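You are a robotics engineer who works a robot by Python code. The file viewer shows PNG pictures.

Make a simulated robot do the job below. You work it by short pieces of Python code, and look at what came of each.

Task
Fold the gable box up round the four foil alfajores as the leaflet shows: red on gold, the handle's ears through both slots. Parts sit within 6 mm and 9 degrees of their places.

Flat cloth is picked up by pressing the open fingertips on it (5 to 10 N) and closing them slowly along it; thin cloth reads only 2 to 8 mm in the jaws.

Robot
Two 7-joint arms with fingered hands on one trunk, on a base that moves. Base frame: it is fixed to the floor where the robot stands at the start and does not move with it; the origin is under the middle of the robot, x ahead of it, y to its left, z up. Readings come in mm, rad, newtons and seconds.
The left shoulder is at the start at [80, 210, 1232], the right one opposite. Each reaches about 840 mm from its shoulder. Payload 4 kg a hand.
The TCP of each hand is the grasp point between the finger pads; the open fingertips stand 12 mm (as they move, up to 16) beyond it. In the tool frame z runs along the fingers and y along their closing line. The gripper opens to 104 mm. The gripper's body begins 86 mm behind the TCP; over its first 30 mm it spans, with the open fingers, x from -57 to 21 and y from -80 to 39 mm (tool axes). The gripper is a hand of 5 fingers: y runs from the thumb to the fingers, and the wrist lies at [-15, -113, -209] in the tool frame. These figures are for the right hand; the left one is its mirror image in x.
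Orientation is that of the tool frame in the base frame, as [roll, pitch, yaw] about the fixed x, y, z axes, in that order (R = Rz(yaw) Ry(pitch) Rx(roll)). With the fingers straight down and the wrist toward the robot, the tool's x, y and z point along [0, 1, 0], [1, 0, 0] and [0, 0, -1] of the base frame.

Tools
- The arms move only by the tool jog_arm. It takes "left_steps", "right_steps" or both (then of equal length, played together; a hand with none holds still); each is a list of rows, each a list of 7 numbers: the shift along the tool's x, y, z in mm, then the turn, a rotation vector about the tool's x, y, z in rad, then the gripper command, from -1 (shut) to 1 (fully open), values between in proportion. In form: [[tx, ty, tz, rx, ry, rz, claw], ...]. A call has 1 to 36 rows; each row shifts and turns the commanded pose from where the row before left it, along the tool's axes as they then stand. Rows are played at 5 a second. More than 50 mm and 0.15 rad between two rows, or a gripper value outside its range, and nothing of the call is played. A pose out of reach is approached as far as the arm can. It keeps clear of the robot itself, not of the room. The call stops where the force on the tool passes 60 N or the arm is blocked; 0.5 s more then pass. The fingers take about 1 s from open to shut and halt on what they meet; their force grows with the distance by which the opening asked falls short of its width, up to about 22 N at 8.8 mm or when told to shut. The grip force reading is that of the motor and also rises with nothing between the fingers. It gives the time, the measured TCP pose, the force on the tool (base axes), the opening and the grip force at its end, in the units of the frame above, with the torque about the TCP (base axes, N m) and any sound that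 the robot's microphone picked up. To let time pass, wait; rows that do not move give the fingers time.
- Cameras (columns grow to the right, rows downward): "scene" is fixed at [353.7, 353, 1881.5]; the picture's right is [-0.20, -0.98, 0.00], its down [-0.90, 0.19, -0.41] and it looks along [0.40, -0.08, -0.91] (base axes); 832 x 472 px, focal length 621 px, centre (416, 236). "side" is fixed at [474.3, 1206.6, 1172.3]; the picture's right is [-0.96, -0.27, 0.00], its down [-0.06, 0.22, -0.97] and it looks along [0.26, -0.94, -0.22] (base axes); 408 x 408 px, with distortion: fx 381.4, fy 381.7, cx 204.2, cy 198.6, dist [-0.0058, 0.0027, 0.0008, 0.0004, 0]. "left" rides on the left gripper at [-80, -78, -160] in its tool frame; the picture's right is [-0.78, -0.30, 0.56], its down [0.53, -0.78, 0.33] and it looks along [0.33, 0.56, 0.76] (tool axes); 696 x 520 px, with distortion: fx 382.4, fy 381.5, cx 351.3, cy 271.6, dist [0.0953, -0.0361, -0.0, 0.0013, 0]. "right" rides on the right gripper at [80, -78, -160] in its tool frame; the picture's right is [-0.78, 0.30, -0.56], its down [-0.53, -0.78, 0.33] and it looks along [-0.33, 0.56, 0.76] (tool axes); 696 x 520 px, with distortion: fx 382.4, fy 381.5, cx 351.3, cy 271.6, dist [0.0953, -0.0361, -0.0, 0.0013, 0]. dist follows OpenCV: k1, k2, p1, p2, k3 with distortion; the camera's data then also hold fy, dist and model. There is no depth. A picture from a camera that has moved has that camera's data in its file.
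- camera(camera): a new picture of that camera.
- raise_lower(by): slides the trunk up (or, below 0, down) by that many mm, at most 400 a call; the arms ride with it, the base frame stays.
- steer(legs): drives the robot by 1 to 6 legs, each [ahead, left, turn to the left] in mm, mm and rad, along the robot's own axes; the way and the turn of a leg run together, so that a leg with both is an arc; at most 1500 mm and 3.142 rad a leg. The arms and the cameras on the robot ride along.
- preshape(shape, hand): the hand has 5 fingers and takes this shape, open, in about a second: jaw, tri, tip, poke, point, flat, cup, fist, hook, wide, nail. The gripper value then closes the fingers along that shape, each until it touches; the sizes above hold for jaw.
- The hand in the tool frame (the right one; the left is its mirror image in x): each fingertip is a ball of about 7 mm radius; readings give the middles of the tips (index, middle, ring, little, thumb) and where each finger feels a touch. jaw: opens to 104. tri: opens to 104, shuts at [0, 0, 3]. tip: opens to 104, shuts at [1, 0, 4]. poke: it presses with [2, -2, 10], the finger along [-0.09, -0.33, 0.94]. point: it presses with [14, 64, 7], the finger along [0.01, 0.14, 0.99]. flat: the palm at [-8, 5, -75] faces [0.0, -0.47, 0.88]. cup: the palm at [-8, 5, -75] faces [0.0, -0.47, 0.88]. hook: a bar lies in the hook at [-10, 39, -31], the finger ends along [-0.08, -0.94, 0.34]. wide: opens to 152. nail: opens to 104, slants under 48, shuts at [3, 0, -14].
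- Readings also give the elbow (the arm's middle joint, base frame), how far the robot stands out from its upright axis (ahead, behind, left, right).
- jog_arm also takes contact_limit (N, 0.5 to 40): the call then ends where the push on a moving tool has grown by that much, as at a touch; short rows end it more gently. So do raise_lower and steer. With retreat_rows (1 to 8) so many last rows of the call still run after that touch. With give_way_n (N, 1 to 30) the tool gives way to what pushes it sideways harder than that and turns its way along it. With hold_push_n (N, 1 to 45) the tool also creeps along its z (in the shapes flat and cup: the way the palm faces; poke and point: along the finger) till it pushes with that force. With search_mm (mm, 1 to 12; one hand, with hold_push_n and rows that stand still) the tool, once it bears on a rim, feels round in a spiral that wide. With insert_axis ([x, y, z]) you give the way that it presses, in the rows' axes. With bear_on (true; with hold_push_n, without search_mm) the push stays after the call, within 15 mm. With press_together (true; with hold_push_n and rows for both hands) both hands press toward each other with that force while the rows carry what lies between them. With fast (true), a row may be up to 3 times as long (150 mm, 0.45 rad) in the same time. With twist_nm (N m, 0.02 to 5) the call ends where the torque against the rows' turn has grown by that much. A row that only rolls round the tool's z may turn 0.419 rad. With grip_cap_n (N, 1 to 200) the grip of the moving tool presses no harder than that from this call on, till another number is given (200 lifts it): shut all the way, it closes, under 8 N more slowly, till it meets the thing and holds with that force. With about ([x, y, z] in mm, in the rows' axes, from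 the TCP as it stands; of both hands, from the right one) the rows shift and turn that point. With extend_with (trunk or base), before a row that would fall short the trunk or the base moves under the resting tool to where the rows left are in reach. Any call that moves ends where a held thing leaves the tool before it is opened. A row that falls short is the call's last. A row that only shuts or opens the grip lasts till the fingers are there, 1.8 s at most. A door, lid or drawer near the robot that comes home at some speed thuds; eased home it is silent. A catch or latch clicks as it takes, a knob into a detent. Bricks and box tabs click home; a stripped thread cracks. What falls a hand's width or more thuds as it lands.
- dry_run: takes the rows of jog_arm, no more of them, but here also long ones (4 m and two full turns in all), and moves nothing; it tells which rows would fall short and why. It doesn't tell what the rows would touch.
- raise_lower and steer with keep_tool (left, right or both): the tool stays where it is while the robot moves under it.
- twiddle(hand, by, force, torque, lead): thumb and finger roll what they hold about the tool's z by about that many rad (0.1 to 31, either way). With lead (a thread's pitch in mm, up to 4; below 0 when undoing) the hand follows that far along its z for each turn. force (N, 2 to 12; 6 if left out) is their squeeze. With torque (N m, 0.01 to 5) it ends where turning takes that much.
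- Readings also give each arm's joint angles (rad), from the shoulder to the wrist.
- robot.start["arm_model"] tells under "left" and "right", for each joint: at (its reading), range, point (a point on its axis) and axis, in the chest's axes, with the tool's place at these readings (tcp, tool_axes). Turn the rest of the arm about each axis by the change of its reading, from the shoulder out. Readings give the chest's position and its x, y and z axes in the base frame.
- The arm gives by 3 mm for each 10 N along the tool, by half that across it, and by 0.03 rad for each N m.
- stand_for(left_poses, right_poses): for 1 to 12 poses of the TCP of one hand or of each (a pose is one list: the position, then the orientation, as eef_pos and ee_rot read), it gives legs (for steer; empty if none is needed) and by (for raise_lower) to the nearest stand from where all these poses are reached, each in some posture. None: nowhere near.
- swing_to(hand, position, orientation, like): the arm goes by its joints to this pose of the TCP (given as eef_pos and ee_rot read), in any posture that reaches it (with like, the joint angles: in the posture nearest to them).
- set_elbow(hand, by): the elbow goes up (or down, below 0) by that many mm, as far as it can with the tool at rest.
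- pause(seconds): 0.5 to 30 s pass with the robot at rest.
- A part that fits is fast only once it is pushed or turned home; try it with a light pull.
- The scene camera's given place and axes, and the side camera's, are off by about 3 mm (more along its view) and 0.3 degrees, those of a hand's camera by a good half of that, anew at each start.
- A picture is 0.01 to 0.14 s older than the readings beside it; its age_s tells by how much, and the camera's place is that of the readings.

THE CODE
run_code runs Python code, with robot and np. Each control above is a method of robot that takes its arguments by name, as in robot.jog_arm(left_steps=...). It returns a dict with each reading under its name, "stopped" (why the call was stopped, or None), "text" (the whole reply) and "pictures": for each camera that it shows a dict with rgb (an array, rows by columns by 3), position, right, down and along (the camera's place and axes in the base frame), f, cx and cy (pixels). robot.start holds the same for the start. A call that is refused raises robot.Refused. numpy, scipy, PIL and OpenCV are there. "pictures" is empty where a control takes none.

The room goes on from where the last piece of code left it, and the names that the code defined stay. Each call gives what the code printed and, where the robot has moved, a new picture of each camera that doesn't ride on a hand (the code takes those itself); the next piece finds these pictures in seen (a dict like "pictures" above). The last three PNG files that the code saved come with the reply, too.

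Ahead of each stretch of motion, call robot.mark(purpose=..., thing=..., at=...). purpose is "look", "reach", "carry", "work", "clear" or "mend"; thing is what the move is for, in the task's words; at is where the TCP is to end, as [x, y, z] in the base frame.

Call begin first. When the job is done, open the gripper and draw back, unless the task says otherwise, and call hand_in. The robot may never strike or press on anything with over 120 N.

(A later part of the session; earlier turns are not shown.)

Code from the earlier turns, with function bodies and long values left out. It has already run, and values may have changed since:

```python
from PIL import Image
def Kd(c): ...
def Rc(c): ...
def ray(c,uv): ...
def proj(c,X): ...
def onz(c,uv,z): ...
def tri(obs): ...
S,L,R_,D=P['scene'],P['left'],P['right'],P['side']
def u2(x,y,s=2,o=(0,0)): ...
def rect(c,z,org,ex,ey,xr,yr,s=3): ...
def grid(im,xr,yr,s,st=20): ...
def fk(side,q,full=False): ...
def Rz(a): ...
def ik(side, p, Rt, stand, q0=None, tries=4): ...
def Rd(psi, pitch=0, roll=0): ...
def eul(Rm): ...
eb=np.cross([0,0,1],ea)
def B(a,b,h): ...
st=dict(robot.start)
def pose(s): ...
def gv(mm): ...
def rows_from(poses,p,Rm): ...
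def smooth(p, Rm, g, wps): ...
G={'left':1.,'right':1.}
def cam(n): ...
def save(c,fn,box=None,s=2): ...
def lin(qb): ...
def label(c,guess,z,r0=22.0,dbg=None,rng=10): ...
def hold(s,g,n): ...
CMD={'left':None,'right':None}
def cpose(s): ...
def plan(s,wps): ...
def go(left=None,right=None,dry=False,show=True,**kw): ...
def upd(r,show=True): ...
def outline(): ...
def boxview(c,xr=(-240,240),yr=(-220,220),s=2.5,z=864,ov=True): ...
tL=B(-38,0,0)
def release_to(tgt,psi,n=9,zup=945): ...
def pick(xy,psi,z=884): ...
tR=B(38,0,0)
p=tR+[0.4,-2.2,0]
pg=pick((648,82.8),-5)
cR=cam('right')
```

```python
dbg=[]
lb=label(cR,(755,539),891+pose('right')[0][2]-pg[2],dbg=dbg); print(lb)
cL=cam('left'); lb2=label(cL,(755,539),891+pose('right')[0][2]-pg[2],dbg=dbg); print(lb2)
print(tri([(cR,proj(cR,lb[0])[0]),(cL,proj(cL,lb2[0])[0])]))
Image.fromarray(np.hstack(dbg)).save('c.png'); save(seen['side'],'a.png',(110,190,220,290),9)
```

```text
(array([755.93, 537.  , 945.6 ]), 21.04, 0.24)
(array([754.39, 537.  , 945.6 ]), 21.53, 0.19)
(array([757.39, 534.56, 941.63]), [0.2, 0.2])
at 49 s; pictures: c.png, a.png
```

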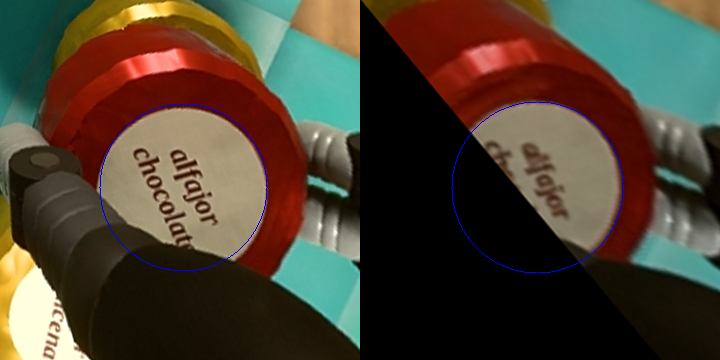

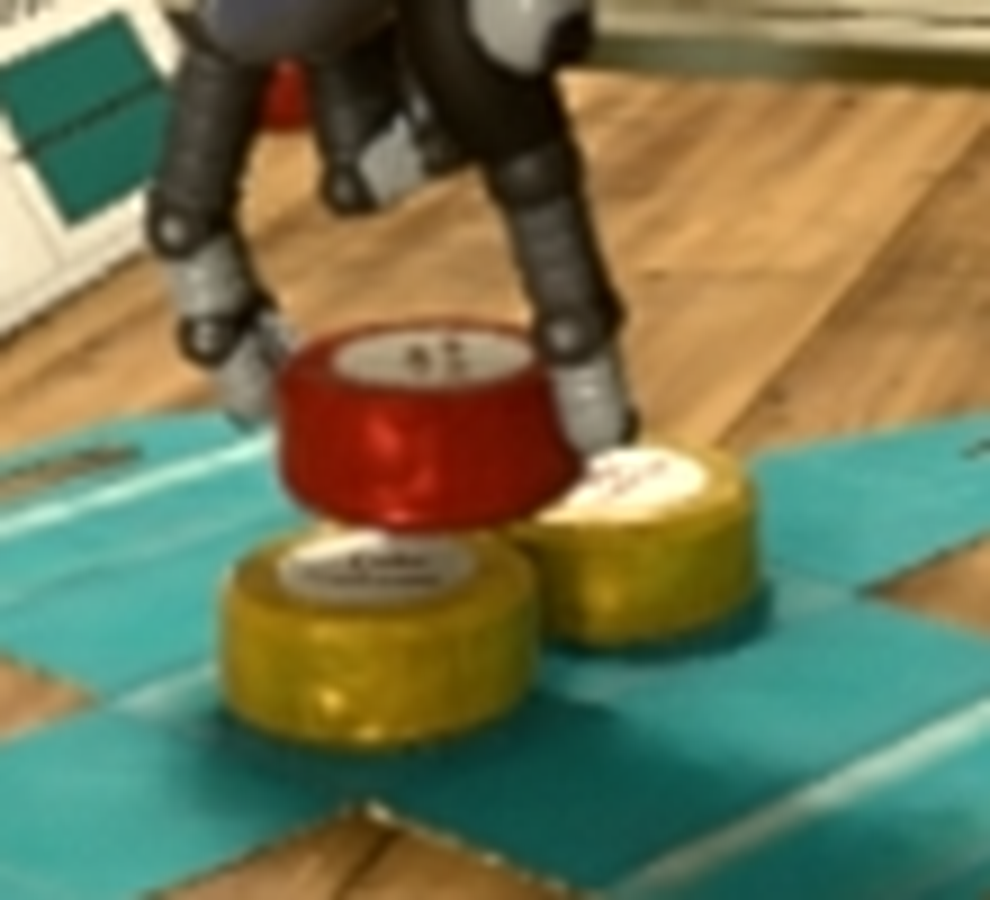

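```python
p=cpose('right')[0]+[14.7,-1.3,0]; p[2]=0
go(right=[(p+[0,0,919],Rd(-5),-1,3),(p+[0,0,908],Rd(-5),-1,5)],contact_limit=1.8,show=False)
print(st['stopped'],st['right_eef_pos'],st['right_force'],st['right_touch'])
cR=cam('right'); print(label(cR,tL,919.5))
if st['stopped']:
    robot.mark(purpose='clear',thing='red alfajor',at=st['right_eef_pos'])
    upd(robot.jog_arm(right_steps=hold('right',1,1))); G['right']=1
    cR=cam('right'); dbg=[]; print(label(cR,tL,919.5,dbg=dbg),st['right_fingertips']); Image.fromarray(np.hstack(dbg)).save('c.png')
```

```text
stopped in row 7 (right hand): the force on the tool changed by as much as was asked; the commanded pose now lies on the row's line, as far along as the tool got [782.0, 534.5, 916.1] [0.4, 0.1, -0.2] [[7.2, 20.2, 4.1], [-9.2, 21.3, 4.1], None, None, [0.1, -46.7, -2.3]]
(array([773.41, 532.75, 919.5 ]), 21.72, 0.23)
stopped: None | t 53.1
  left [690.0, 770.3, 1097.6] [2.789, 0.002, 1.309] F [-0.04, -0.05, -0.02] gap 103.7 gf 0.0
  right [782.0, 534.5, 916.0] [-3.137, -0.007, 1.477] F [0.24, -0.04, 0.03] gap 102.0 gf 0.1
(array([773.01, 532.59, 919.5 ]), 22.2, 0.23) [[9.0, 58.7, 2.5], [-9.0, 58.8, 3.2], [-24.2, -7.0, -56.4], [-37.6, -8.1, -62.0], [0.3, -59.6, 1.7]]
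at 53 s; pictures: scene, side, c.png
```

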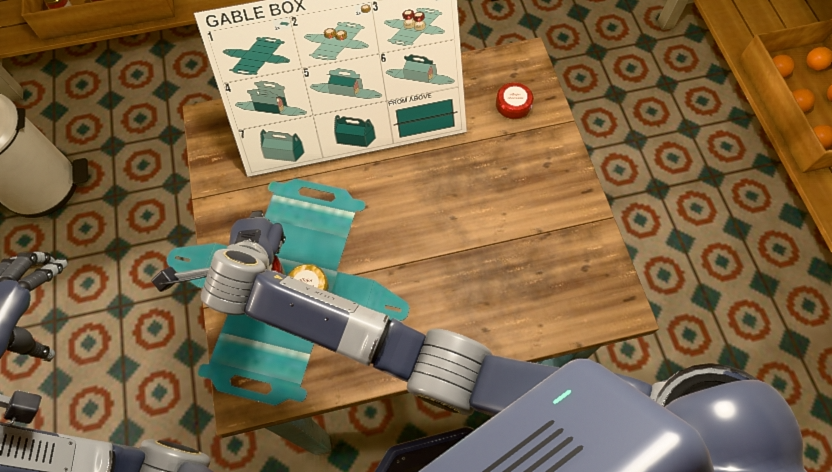

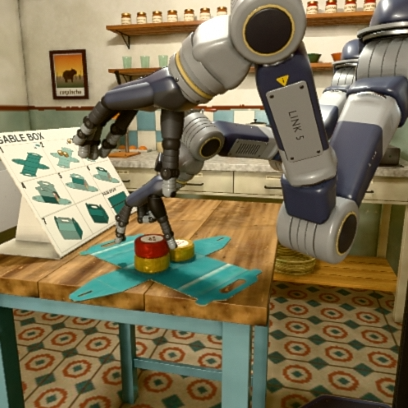

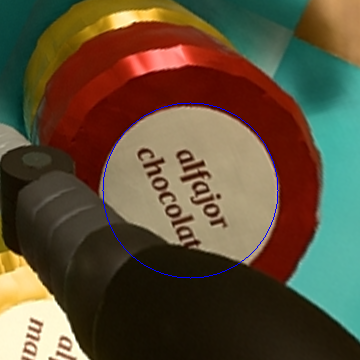

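```python
p,Rm=pose('right')
W=[(p+[0,0,35],Rm,1,2),(np.array([800,440,968.]),Rm,1,3),(np.array([910,130,960.]),Rd(-5),gv(98),9),(np.array([1037,20,935.]),Rd(-3),gv(98),6)]
go(right=W,dry=True)
robot.mark(purpose='reach',thing='second red alfajor',at=[1038,19,884])
go(right=W)
cR=cam('right'); dbg=[]; print(label(cR,(1038,19),891,dbg=dbg)); S2=cam('scene'); print(label(S2,tL,920.5,dbg=dbg),tL,label(S2,tR,892,dbg=dbg),tR)
Image.fromarray(np.hstack(dbg)).save('c.png'); print(st['right_joint angles'])
```

```text
every row is in reach
right fingertips at the last pose, as now bent (base frame): [[1098.0, 26.0, 935.0], [1097.0, 8.0, 934.0], [1030.0, -4.0, 994.0], [1028.0, -16.0, 1000.0], [979.0, 23.0, 935.0]]
stopped: None | t 57.7
  left [689.7, 770.0, 1097.8] [2.789, 0.002, 1.309] F [0.8, -0.1, -0.1] gap 103.7 gf 0.1
  right [1037.9, 18.6, 938.2] [3.136, 0.0, 1.515] F [-0.2, -0.5, 0.0] gap 95.5 gf 0.1
(array([1035.5,   21.5,  891. ]), 22.0, 0.35)
(array([770.3 , 534.82, 920.5 ]), 23.13, 0.34) [770.3  535.33 863.  ] (array([738.3 , 464.85, 892.  ]), 22.84, 0.2) [737.7  466.67 863.  ]
[0.105, 1.148, 0.178, 0.548, -0.094, -1.04, -0.11]
at 58 s; pictures: scene, side, c.png
```

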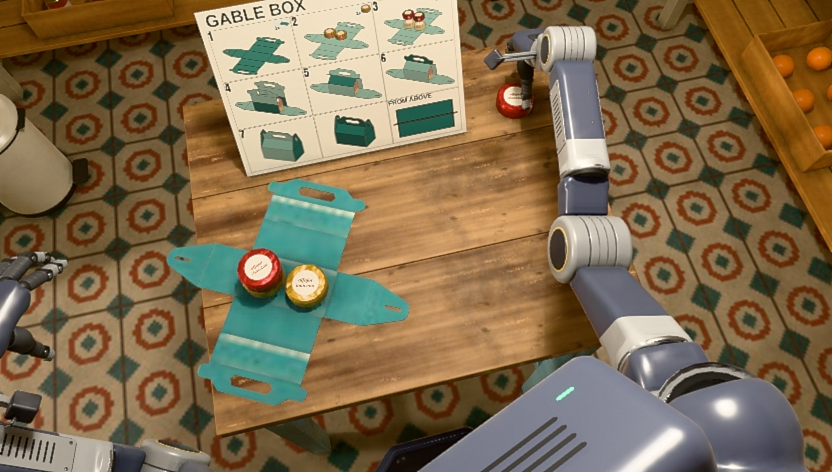

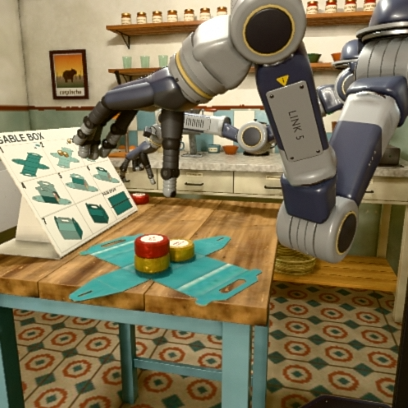

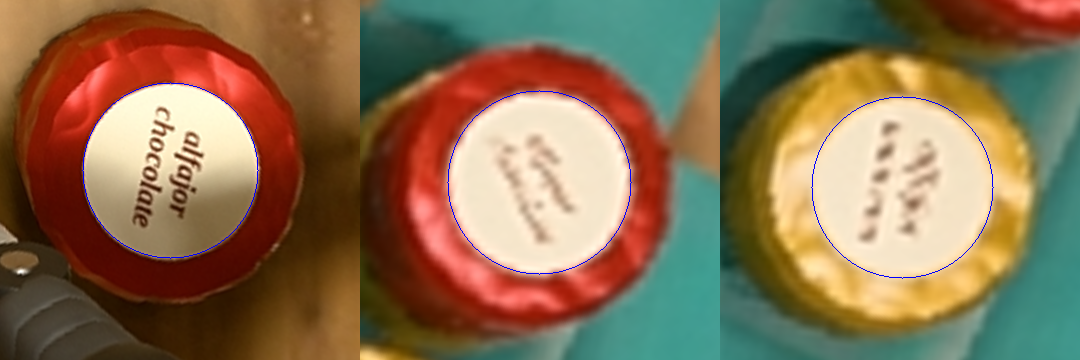

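```python
def pick(xy,psi,z=884):
    off=cpose('right')[0]-pose('right')[0]
    q=np.array([xy[0]-0.5,xy[1],z])+off*0.7
    go(right=[(q+[0,0,16],Rd(psi),gv(98),2),(q,Rd(psi),gv(98),2)],show=False)
    upd(robot.jog_arm(right_steps=hold('right',-1,1),grip_cap_n=8)); G['right']=-1
    return pose('right')[0]
robot.mark(purpose='reach',thing='second red alfajor',at=[1036,21,884])
pg=pick((1036,21),-3)
robot.mark(purpose='carry',thing='second red alfajor',at=[tR[0],tR[1],914])
go(right=[(pg+[-6,0,30],Rd(-3),-1,2),(np.array([900,90,945.]),Rd(-6),-1,5),(np.array([765,370,950.]),Rd(-13),-1,8),(tR+[0,-5,73],Rd(-15),-1,4)])
cR=cam('right'); dbg=[]
print(label(cR,pose('right')[0],891+pose('right')[0][2]-pg[2],dbg=dbg),tR,label(cR,tL,920.5,dbg=dbg)); Image.fromarray(np.hstack(dbg)).save('c.png')
```

```text
stopped: None | t 61.0
  left [690.0, 769.9, 1097.8] [2.789, 0.002, 1.309] F [-0.11, -0.09, 0.07] gap 103.7 gf 0.1
  right [1036.0, 23.3, 884.5] [3.14, 0.0, 1.521] F [0.19, 0.0, 0.06] gap 65.8 gf 7.7
  extra {'right_touch': [[6.8, 33.1, 4.4], [-5.8, 33.1, 3.5], None, None, [-0.4, -35.8, 3.5]]}
stopped: None | t 65.3
  left [690.1, 770.4, 1097.5] [2.789, 0.002, 1.311] F [-0.5, -0.5, 0.2] gap 103.7 gf 0.1
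  right [738.2, 461.1, 936.5] [3.136, -0.001, 1.317] F [0.1, -0.6, -0.9] gap 63.3 gf 7.9
  extra {'right_touch': [[7.7, 33.3, 3.9], [-7.0, 33.0, 3.2], None, None, [-0.4, -33.9, 2.9]]}
(array([738.42, 462.75, 943.  ]), 21.67, 0.31) [737.7  466.67 863.  ] (array([771.45, 533.24, 920.5 ]), 22.05, 0.33)
at 65 s; pictures: scene, side, c.png
```

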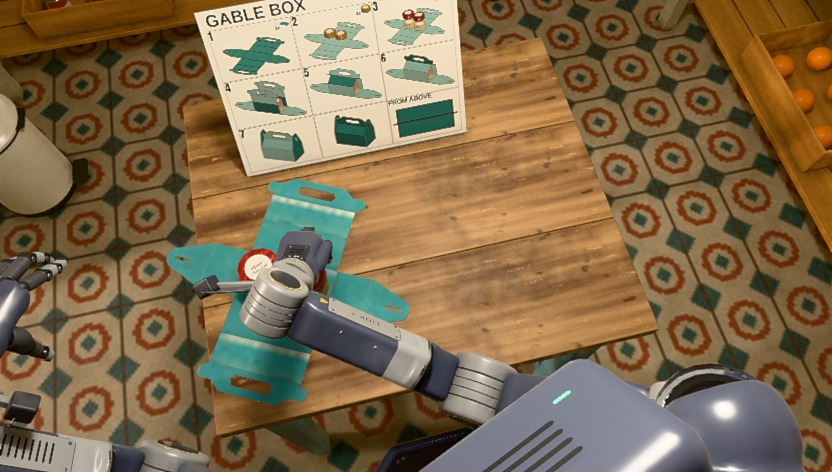

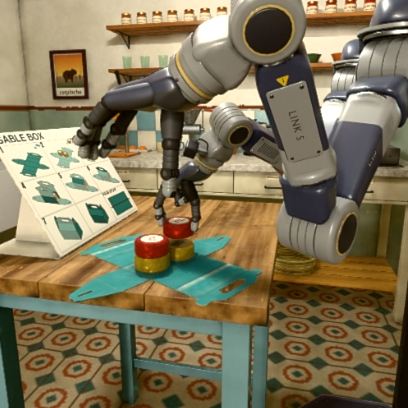

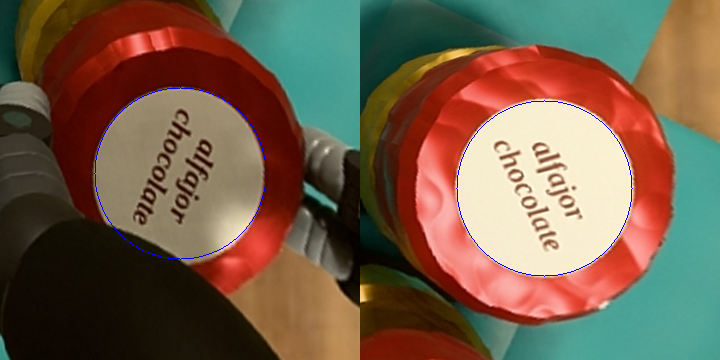

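```python
p=cpose('right')[0]+[0.6,2.8,0]; p[2]=0
go(right=[(p+[0,0,920],Rd(-15),-1,2),(p+[0,0,909],Rd(-15),-1,5)],contact_limit=1.8,show=False)
print(st['stopped'],st['right_eef_pos'],st['right_force'],st['right_touch'])
if st['stopped']:
    robot.mark(purpose='clear',thing='second red alfajor',at=st['right_eef_pos'])
    upd(robot.jog_arm(right_steps=hold('right',gv(98),1))); G['right']=gv(98)
    cR=cam('right'); dbg=[]; print(label(cR,tR,920.5,dbg=dbg),st['right_fingertips']); Image.fromarray(np.hstack(dbg)).save('c.png')
```

```text
stopped in row 5 (right hand): the force on the tool changed by as much as was asked; the commanded pose now lies on the row's line, as far along as the tool got [737.8, 464.2, 915.9] [-0.4, -0.3, 0.0] [[8.0, 33.2, 3.5], [-7.0, 32.3, 3.2], None, None, [0.2, -34.4, 2.9]]
stopped: None | t 68.7
  left [690.0, 770.2, 1097.6] [2.789, 0.002, 1.309] F [0.11, -0.26, -0.24] gap 103.7 gf 0.0
  right [737.8, 464.2, 915.9] [3.136, 0.003, 1.307] F [0.0, -0.07, -0.11] gap 95.8 gf 0.0
(array([739.31, 464.09, 920.5 ]), 22.3, 0.29) [[7.5, 55.5, 4.3], [-7.3, 56.0, 4.2], [-24.6, -6.8, -55.9], [-35.6, -7.3, -62.9], [0.1, -57.1, 2.7]]
at 69 s; pictures: scene, side, c.png
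```

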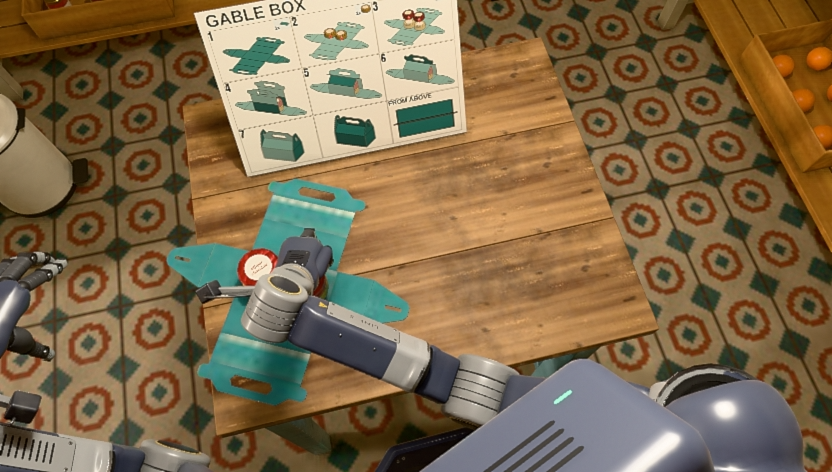

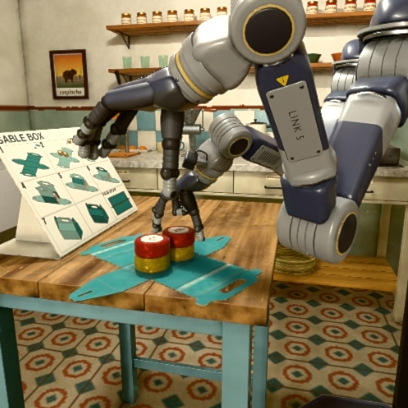

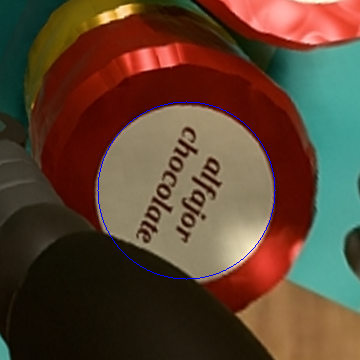

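```python
S2=cam('scene'); D2=cam('side')
save(S2,'a.png',(330,400,540,472),6); save(D2,'b.png',(230,300,408,408),6)
save(R_,'c.png',(265,410,345,510),10)
PS=np.degrees(np.arctan2(eb[1],eb[0])); print(PS)
keys={'far':('right',B(0,195,0),Rd(PS)),'farup':('right',B(0,56,140),Rd(PS,50)),'nearL':('left',B(0,-195,0),Rd(PS)),'nearR':('right',B(0,-195,0),Rd(PS)),
'nearupL':('left',B(0,-60,140),Rd(PS,-30)),'nearupR':('right',B(0,-60,140),Rd(PS,-30)),
'hL':('left',B(0,0,125),Rd(PS)),'hR':('right',B(0,0,125),Rd(PS)),'gR':('right',B(205,0,0),Rd(PS)),'gRup':('right',B(85,0,125),Rd(PS,0,50)),'gL':('left',B(-205,0,0),Rd(PS)),'gLup':('left',B(-85,0,125),Rd(PS,0,-50))}
print(Rd(PS,0,50))
for stand in [(240,470,0,1233),(230,500,-.15,1233),(200,560,-.25,1233),(200,560,-.25,1300),(210,640,-.4,1260),(210,640,-.4,1320)]:
    print(stand,end=' ')
    for k,(s,p,Rm) in keys.items():
        e,q=ik(s,p,Rm,stand,[0.2,0.7,0.1,1.6,0,-1.5,0],3); print(k,round(e),end='; ')
    print()
```

```text
-25.399999999999995
[[ 0.28  0.9   0.33]
 [ 0.58 -0.43  0.69]
 [ 0.77  0.   -0.64]]
(240, 470, 0, 1233) far 0; farup 0; nearL 0; nearR 0; nearupL 0; nearupR 0; hL 0; hR 0; gR 0; gRup 0; gL 0; gLup 0; 
(230, 500, -0.15, 1233) far 0; farup 0; nearL 0; nearR 0; nearupL 0; nearupR 0; hL 0; hR 0; gR 0; gRup 0; gL 0; gLup 0; 
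(200, 560, -0.25, 1233) far 19; farup 0; nearL 0; nearR 0; nearupL 0; nearupR 0; hL 0; hR 0; gR 0; gRup 0; gL 0; gLup 0; 
(200, 560, -0.25, 1300) far 36; farup 0; nearL 0; nearR 0; nearupL 0; nearupR 0; hL 0; hR 0; gR 0; gRup 0; gL 0; gLup 0; 
(210, 640, -0.4, 1260) far 36; farup 0; nearL 0; nearR 0; nearupL 0; nearupR 0; hL 0; hR 0; gR 0; gRup 0; gL 0; gLup 0; 
(210, 640, -0.4, 1320) far 54; farup 0; nearL 0; nearR 0; nearupL 0; nearupR 0; hL 0; hR 0; gR 0; gRup 0; gL 0; gLup 0;
at 69 s; pictures: a.png, b.png, c.png
```

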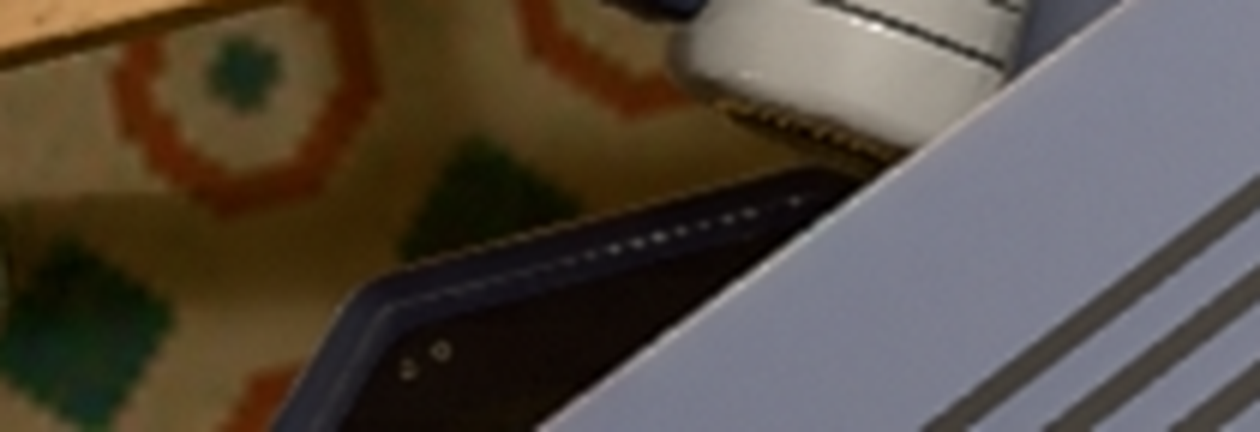

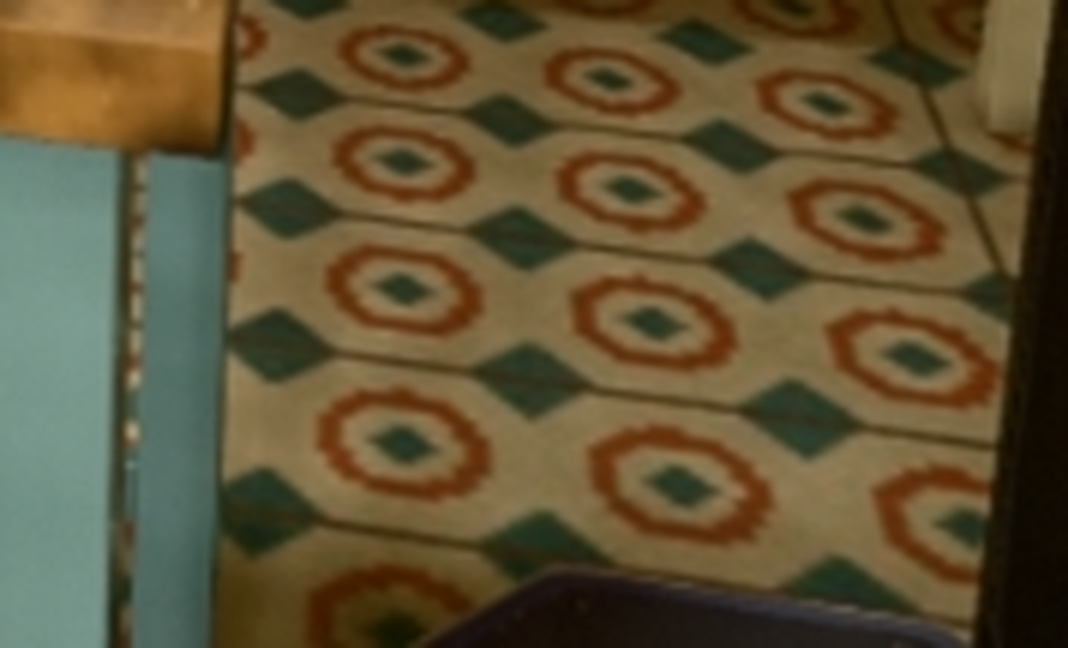

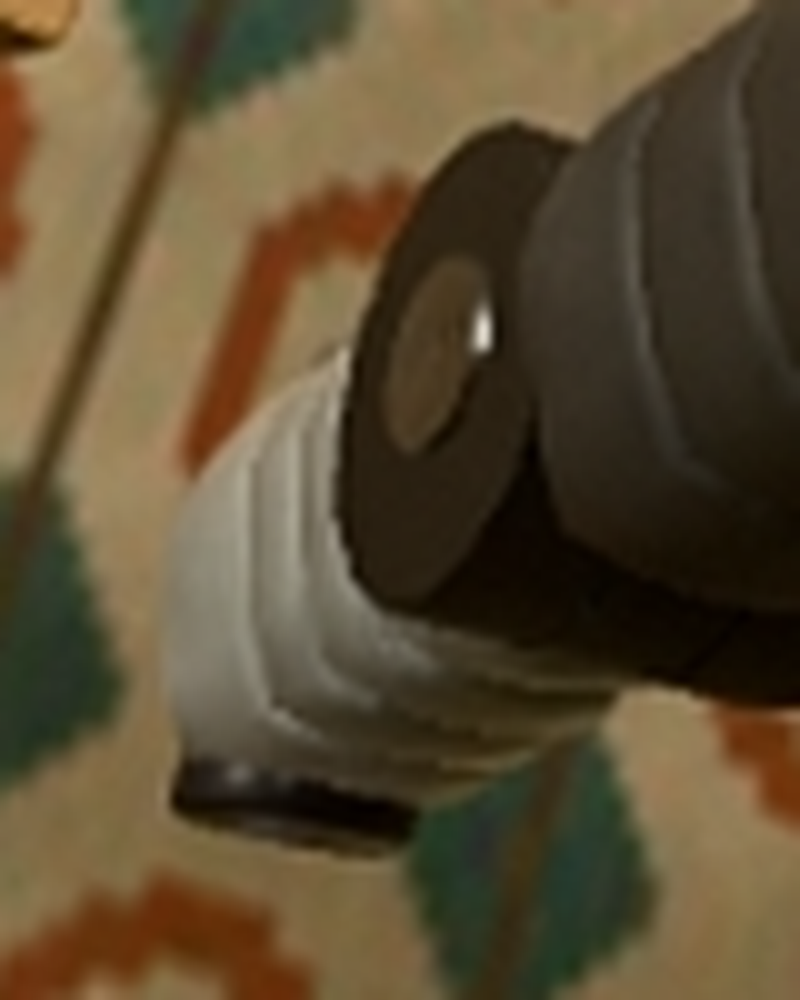

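```python
robot.mark(purpose='reach',thing="far side's handle",at=B(0,195,25).tolist())
p,Rm=pose('right')
go(right=[(p+[0,0,35],Rm,gv(98),2),(np.array([790,425,968.]),Rd(-16),gv(98),2),(np.array([925,320,965.]),Rd(-18),1,5)])
r=upd(robot.preshape(shape='nail',hand='right')); print(r['right_fingertips'])
r=upd(robot.steer(legs=[[-39,204,-0.127]])); print(r['robot x, y, heading']); CMD['left']=CMD['right']=None
go(right=[(B(0,195,22),Rd(PS),gv(24),6)]); print(st['right_fingertips'])
cR=cam('right'); save(cR,'a.png',s=2); Image.fromarray(boxview(cR,(-120,120),(60,260),4)).save('b.png')
```

```text
stopped: None | t 71.0
  left [690.4, 770.0, 1097.5] [2.789, 0.002, 1.309] F [0.4, 0.0, -0.4] gap 103.7 gf 0.1
  right [926.7, 320.7, 965.3] [-3.136, 0.004, 1.265] F [0.7, -0.6, 0.2] gap 97.6 gf 0.1
stopped: None | t 72.0
  left [690.1, 770.2, 1097.6] [2.789, 0.002, 1.309] F [0.3, 0.4, 0.7] gap 103.7 gf 0.1
  right [926.7, 321.0, 965.2] [3.142, 0.002, 1.265] F [-0.4, 0.7, -0.3] gap 98.8 gf 0.0
[[0.8, 57.9, 2.3], [-9.2, -3.2, -43.3], [-24.6, -6.8, -55.9], [-36.4, -9.1, -62.6], [0.2, -58.7, 3.2]]
stopped: None | t 74.4
  left [712.5, 916.5, 1098.9] [2.79, 0.002, 1.183] F [0.2, 0.0, 0.5] gap 103.7 gf 0.1
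  right [890.5, 443.0, 965.7] [-3.14, 0.002, 1.139] F [-0.5, -0.2, 0.5] gap 98.8 gf 0.0
[237.9, 477.4, -0.082]
stopped: None | t 76.0
  left [712.7, 916.3, 1098.6] [2.791, 0.002, 1.183] F [-0.7, 0.1, 0.7] gap 103.7 gf 0.2
  right [930.1, 415.8, 884.4] [3.139, 0.005, 1.13] F [0.6, -0.9, -0.2] gap 32.5 gf 0.0
[[2.4, 20.3, -14.1], [-9.6, -4.4, -47.7], [-25.1, -7.0, -55.0], [-36.0, -7.3, -61.0], [1.2, -24.4, -15.2]]
at 76 s; pictures: scene, side, a.png, b.png
```

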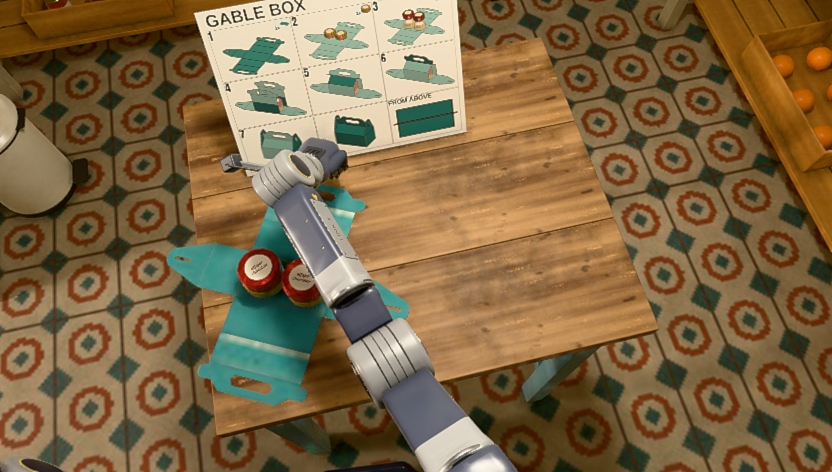

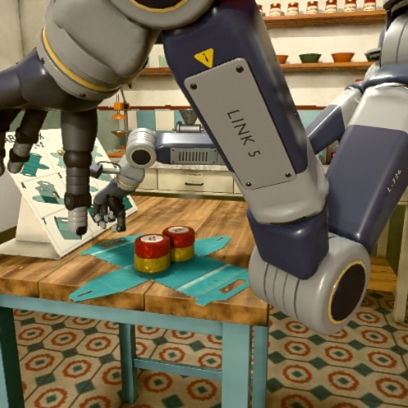

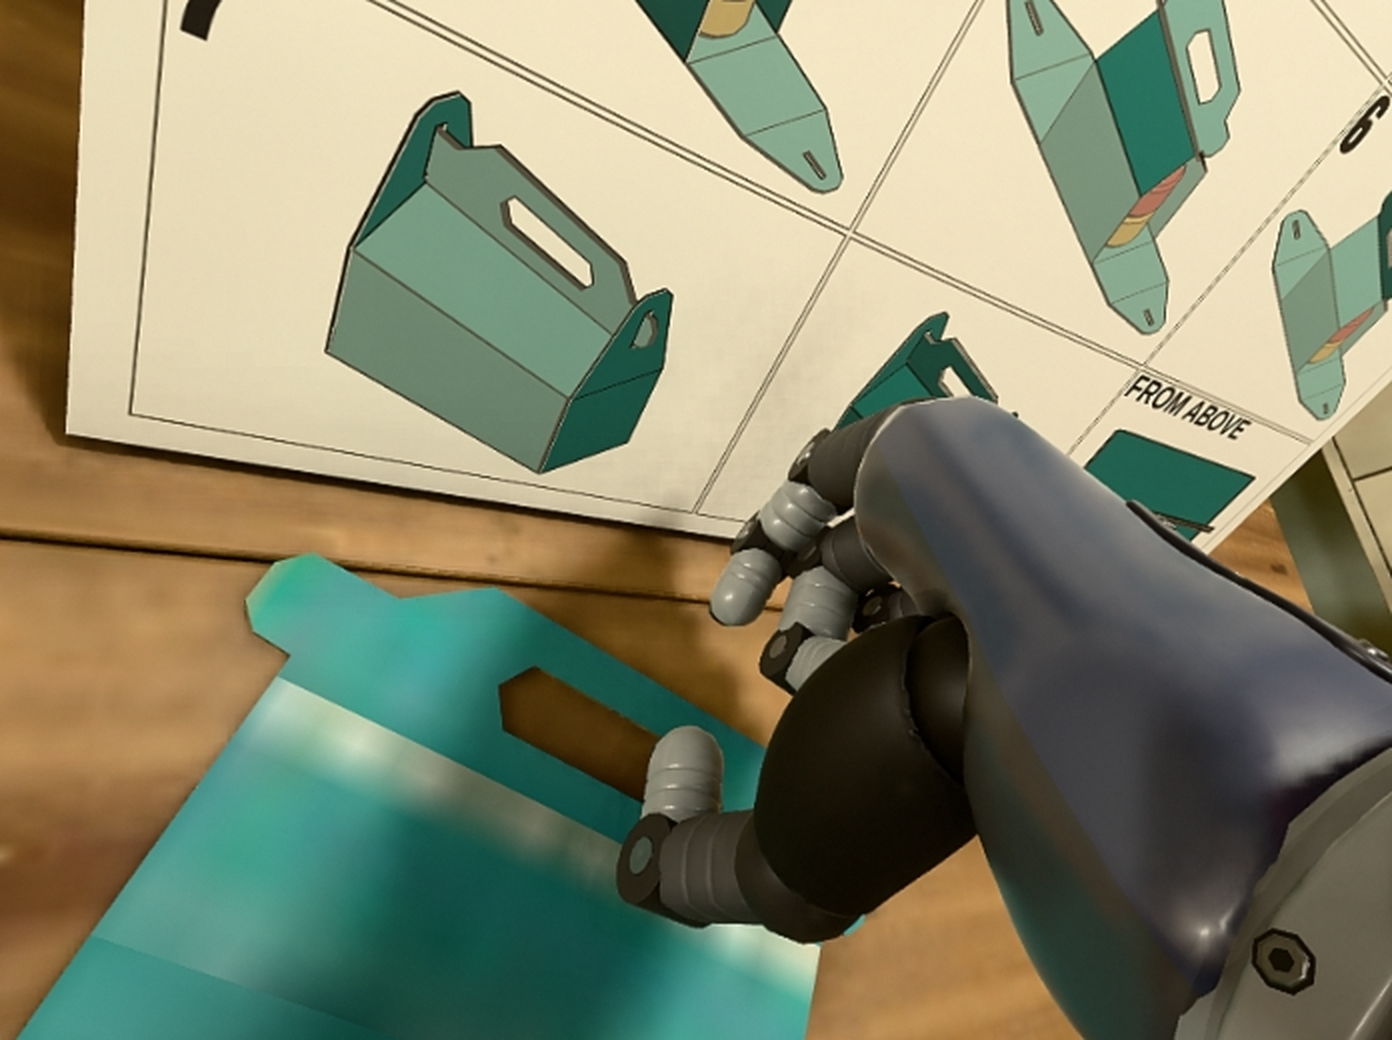

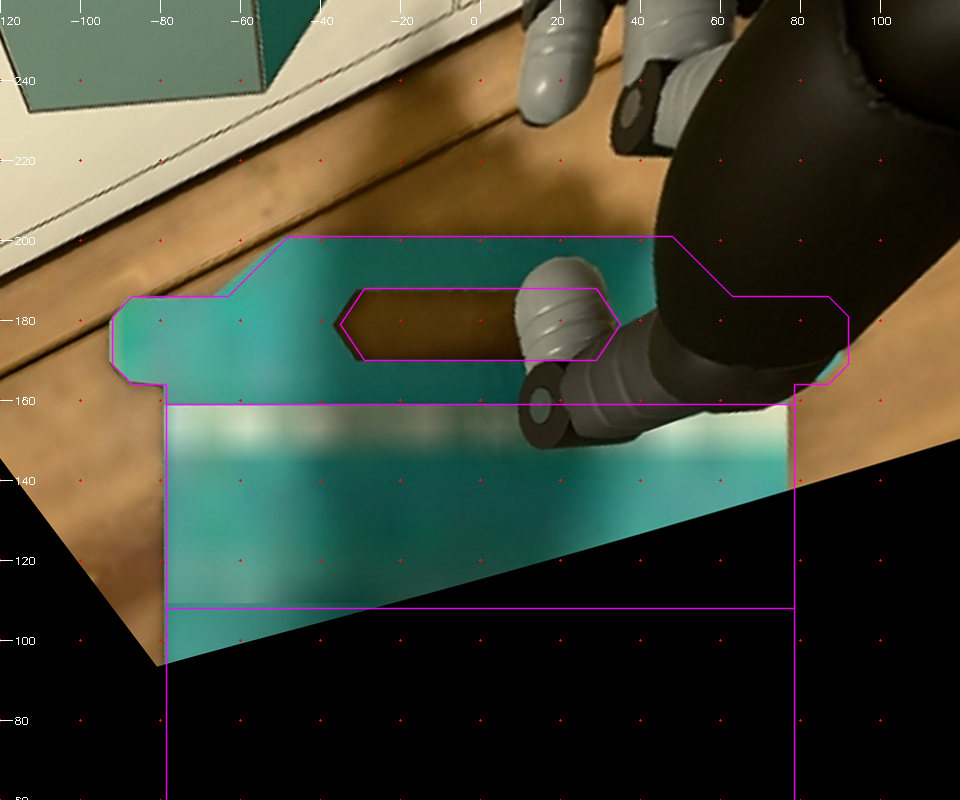

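```python
save(seen['side'],'b.png',(70,170,160,260),10)
G['right']=gv(20)
go(right=[(B(1,196,4),Rd(PS),gv(20),3),(B(1,196,1),Rd(PS),gv(20),2)],contact_limit=2); print(st['right_fingertips'])
cR=cam('right'); save(cR,'a.png',(250,230,450,470),5)
```

```text
stopped: None | t 77.6
  left [712.7, 916.3, 1098.6] [2.791, 0.002, 1.183] F [0.8, 0.8, -0.7] gap 103.7 gf 0.1
  right [930.0, 416.7, 864.8] [3.139, 0.005, 1.13] F [0.2, -0.1, -0.3] gap 20.6 gf 0.1
[[3.1, 17.7, -14.5], [-9.6, -4.4, -47.7], [-25.1, -7.0, -55.0], [-36.7, -9.1, -61.8], [2.4, -18.0, -15.2]]
at 78 s; pictures: scene, side, b.png, a.png
```

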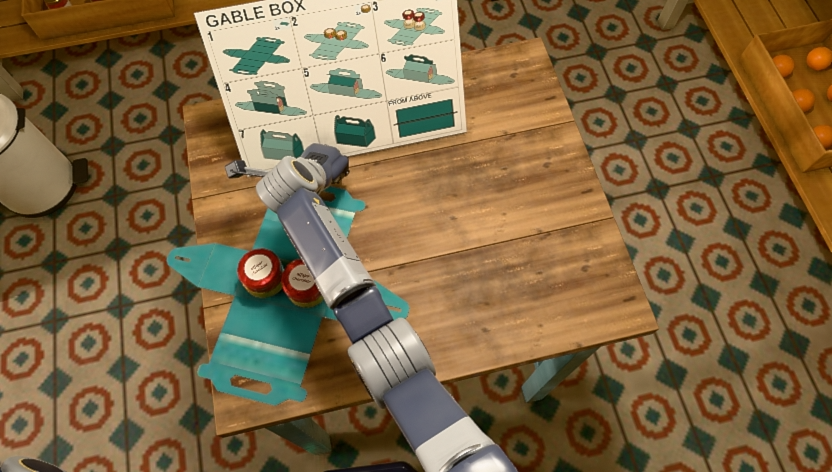

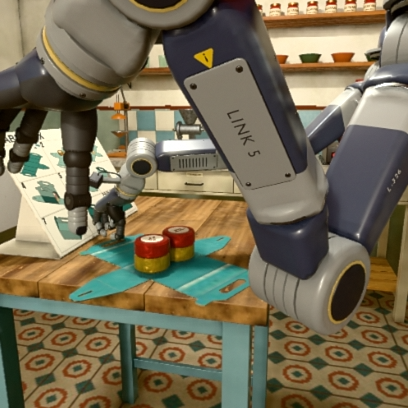

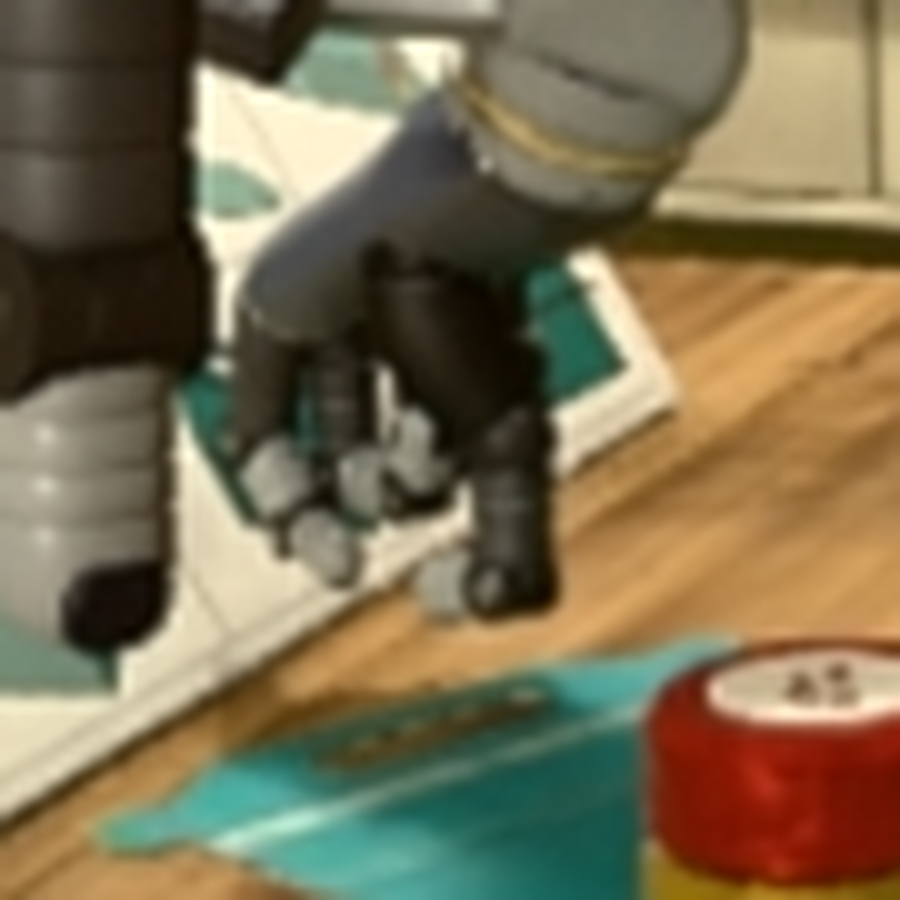

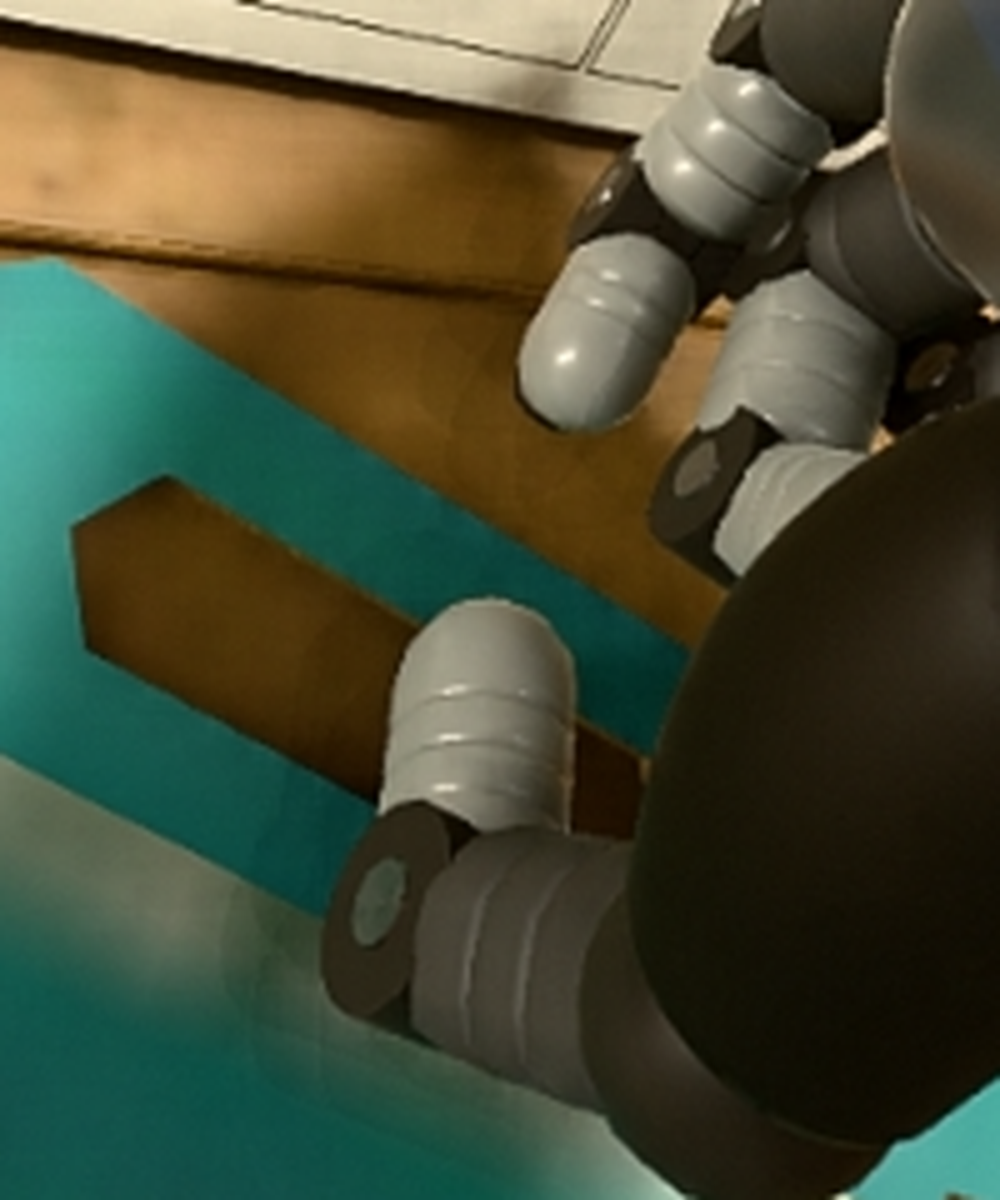

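```python
go(right=[(B(1,196,-3),Rd(PS),gv(20),1),(B(1,196,-10),Rd(PS),gv(20),4)],contact_limit=2.5); print(st['right_fingertips'])
r=upd(robot.jog_arm(right_steps=hold('right',gv(20),3),hold_push_n=3)); print(st['right_fingertips'])
cR=cam('right'); save(cR,'a.png',(250,230,450,470),5)
```

```text
stopped: None | t 79.0
  left [712.6, 916.3, 1098.7] [2.791, 0.002, 1.183] F [-0.6, -0.3, 0.0] gap 103.7 gf 0.0
  right [930.5, 415.8, 851.0] [3.139, 0.005, 1.13] F [0.8, -0.3, 0.6] gap 20.6 gf 0.2
  extra {'right_touch': [None, None, None, None, [1.8, -24.5, -8.9]]}
[[3.1, 17.7, -14.5], [-9.6, -4.4, -47.7], [-25.1, -7.0, -55.0], [-36.7, -9.1, -61.8], [2.4, -18.0, -15.2]]
stopped: None | t 79.8
  left [712.3, 916.2, 1098.8] [2.79, 0.002, 1.183] F [-0.2, 0.21, -0.13] gap 103.7 gf 0.0
  right [930.8, 416.0, 850.7] [3.138, 0.001, 1.13] F [0.03, -0.4, 2.21] gap 20.9 gf 0.1
  extra {'right_touch': [[6.6, 14.0, -6.6], None, None, None, [2.2, -27.3, -8.9]]}
[[2.6, 16.9, -13.4], [-9.6, -4.4, -47.7], [-25.1, -7.0, -55.0], [-36.7, -9.1, -61.8], [2.4, -18.0, -15.2]]
at 80 s; pictures: scene, side, a.png
```

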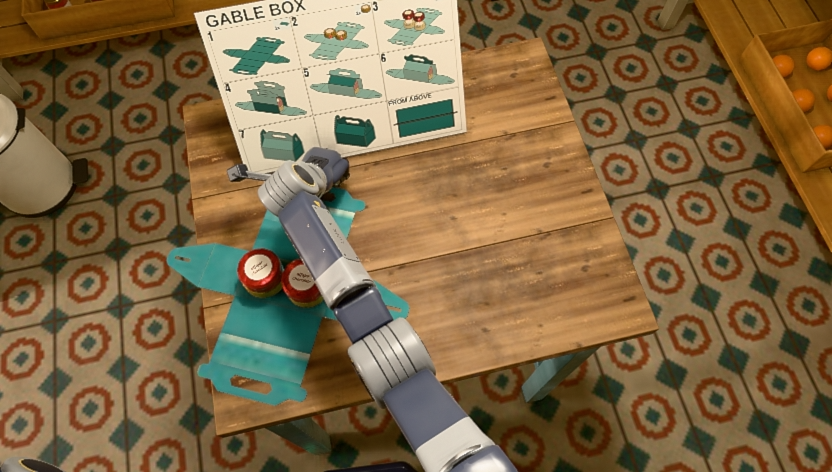

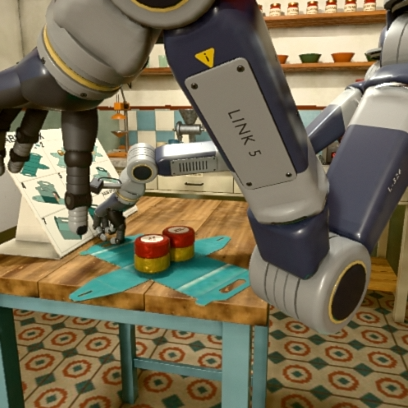

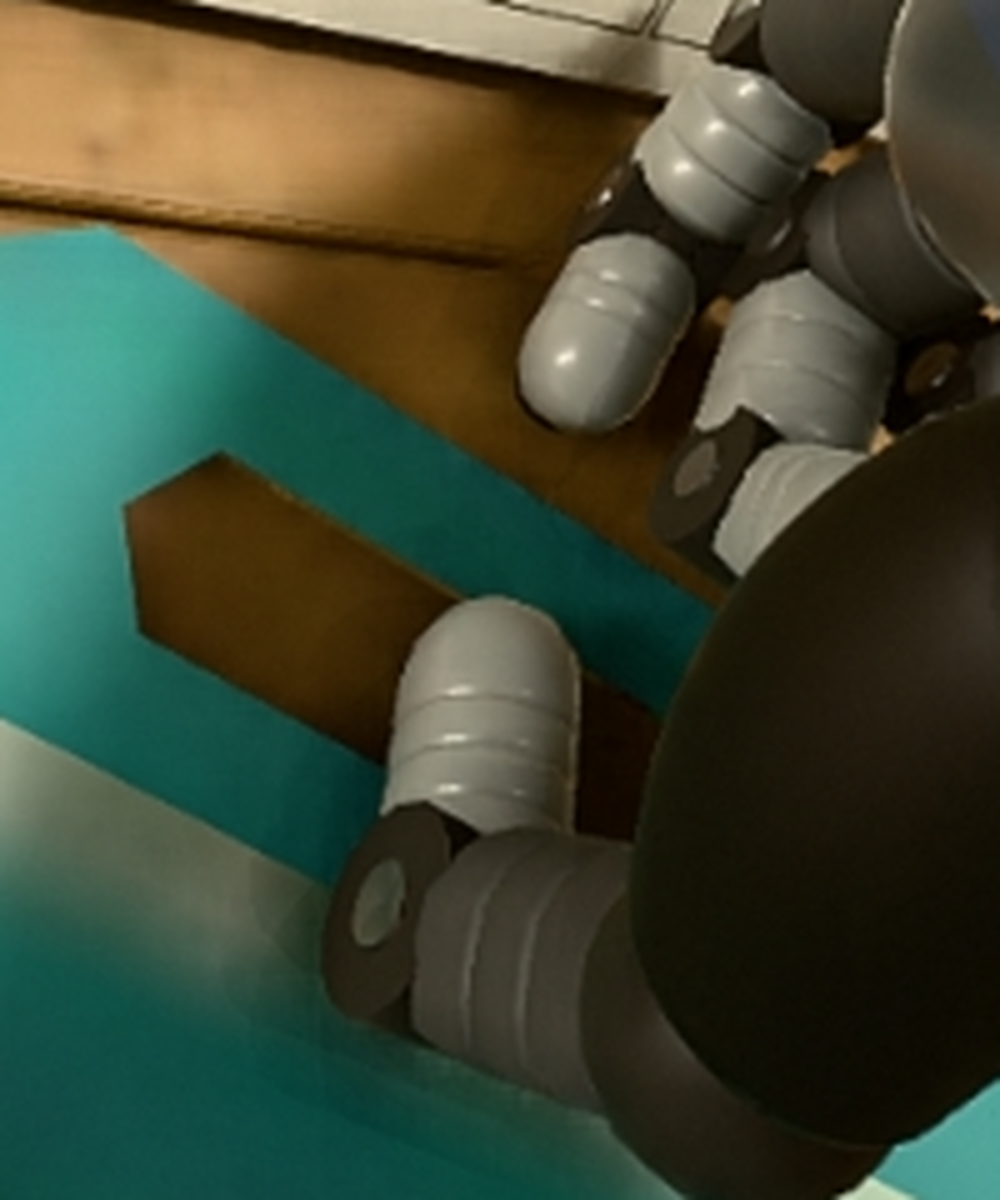

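```python
r=upd(robot.jog_arm(right_steps=hold('right',-1,2),hold_push_n=3,grip_cap_n=5)); G['right']=-1; CMD['right']=None; print(st['right_fingertips'])
cR=cam('right'); save(cR,'a.png',(150,230,450,470),4)
```

```text
stopped: None | t 80.9
  left [712.7, 916.4, 1098.6] [2.791, 0.002, 1.183] F [-0.2, 0.09, -0.06] gap 103.7 gf 0.1
  right [931.0, 415.9, 850.9] [3.137, 0.002, 1.128] F [1.07, -0.11, 3.38] gap 9.2 gf 5.0
  extra {'right_touch': [[2.1, 7.8, -7.6], None, None, None, [-0.9, -9.1, -7.6]]}
[[3.9, 9.6, -13.4], [-8.9, -3.4, -48.8], [-24.7, -7.3, -56.7], [-35.9, -8.3, -63.1], [3.2, -15.5, -15.1]]
at 81 s; pictures: scene, side, a.png
```

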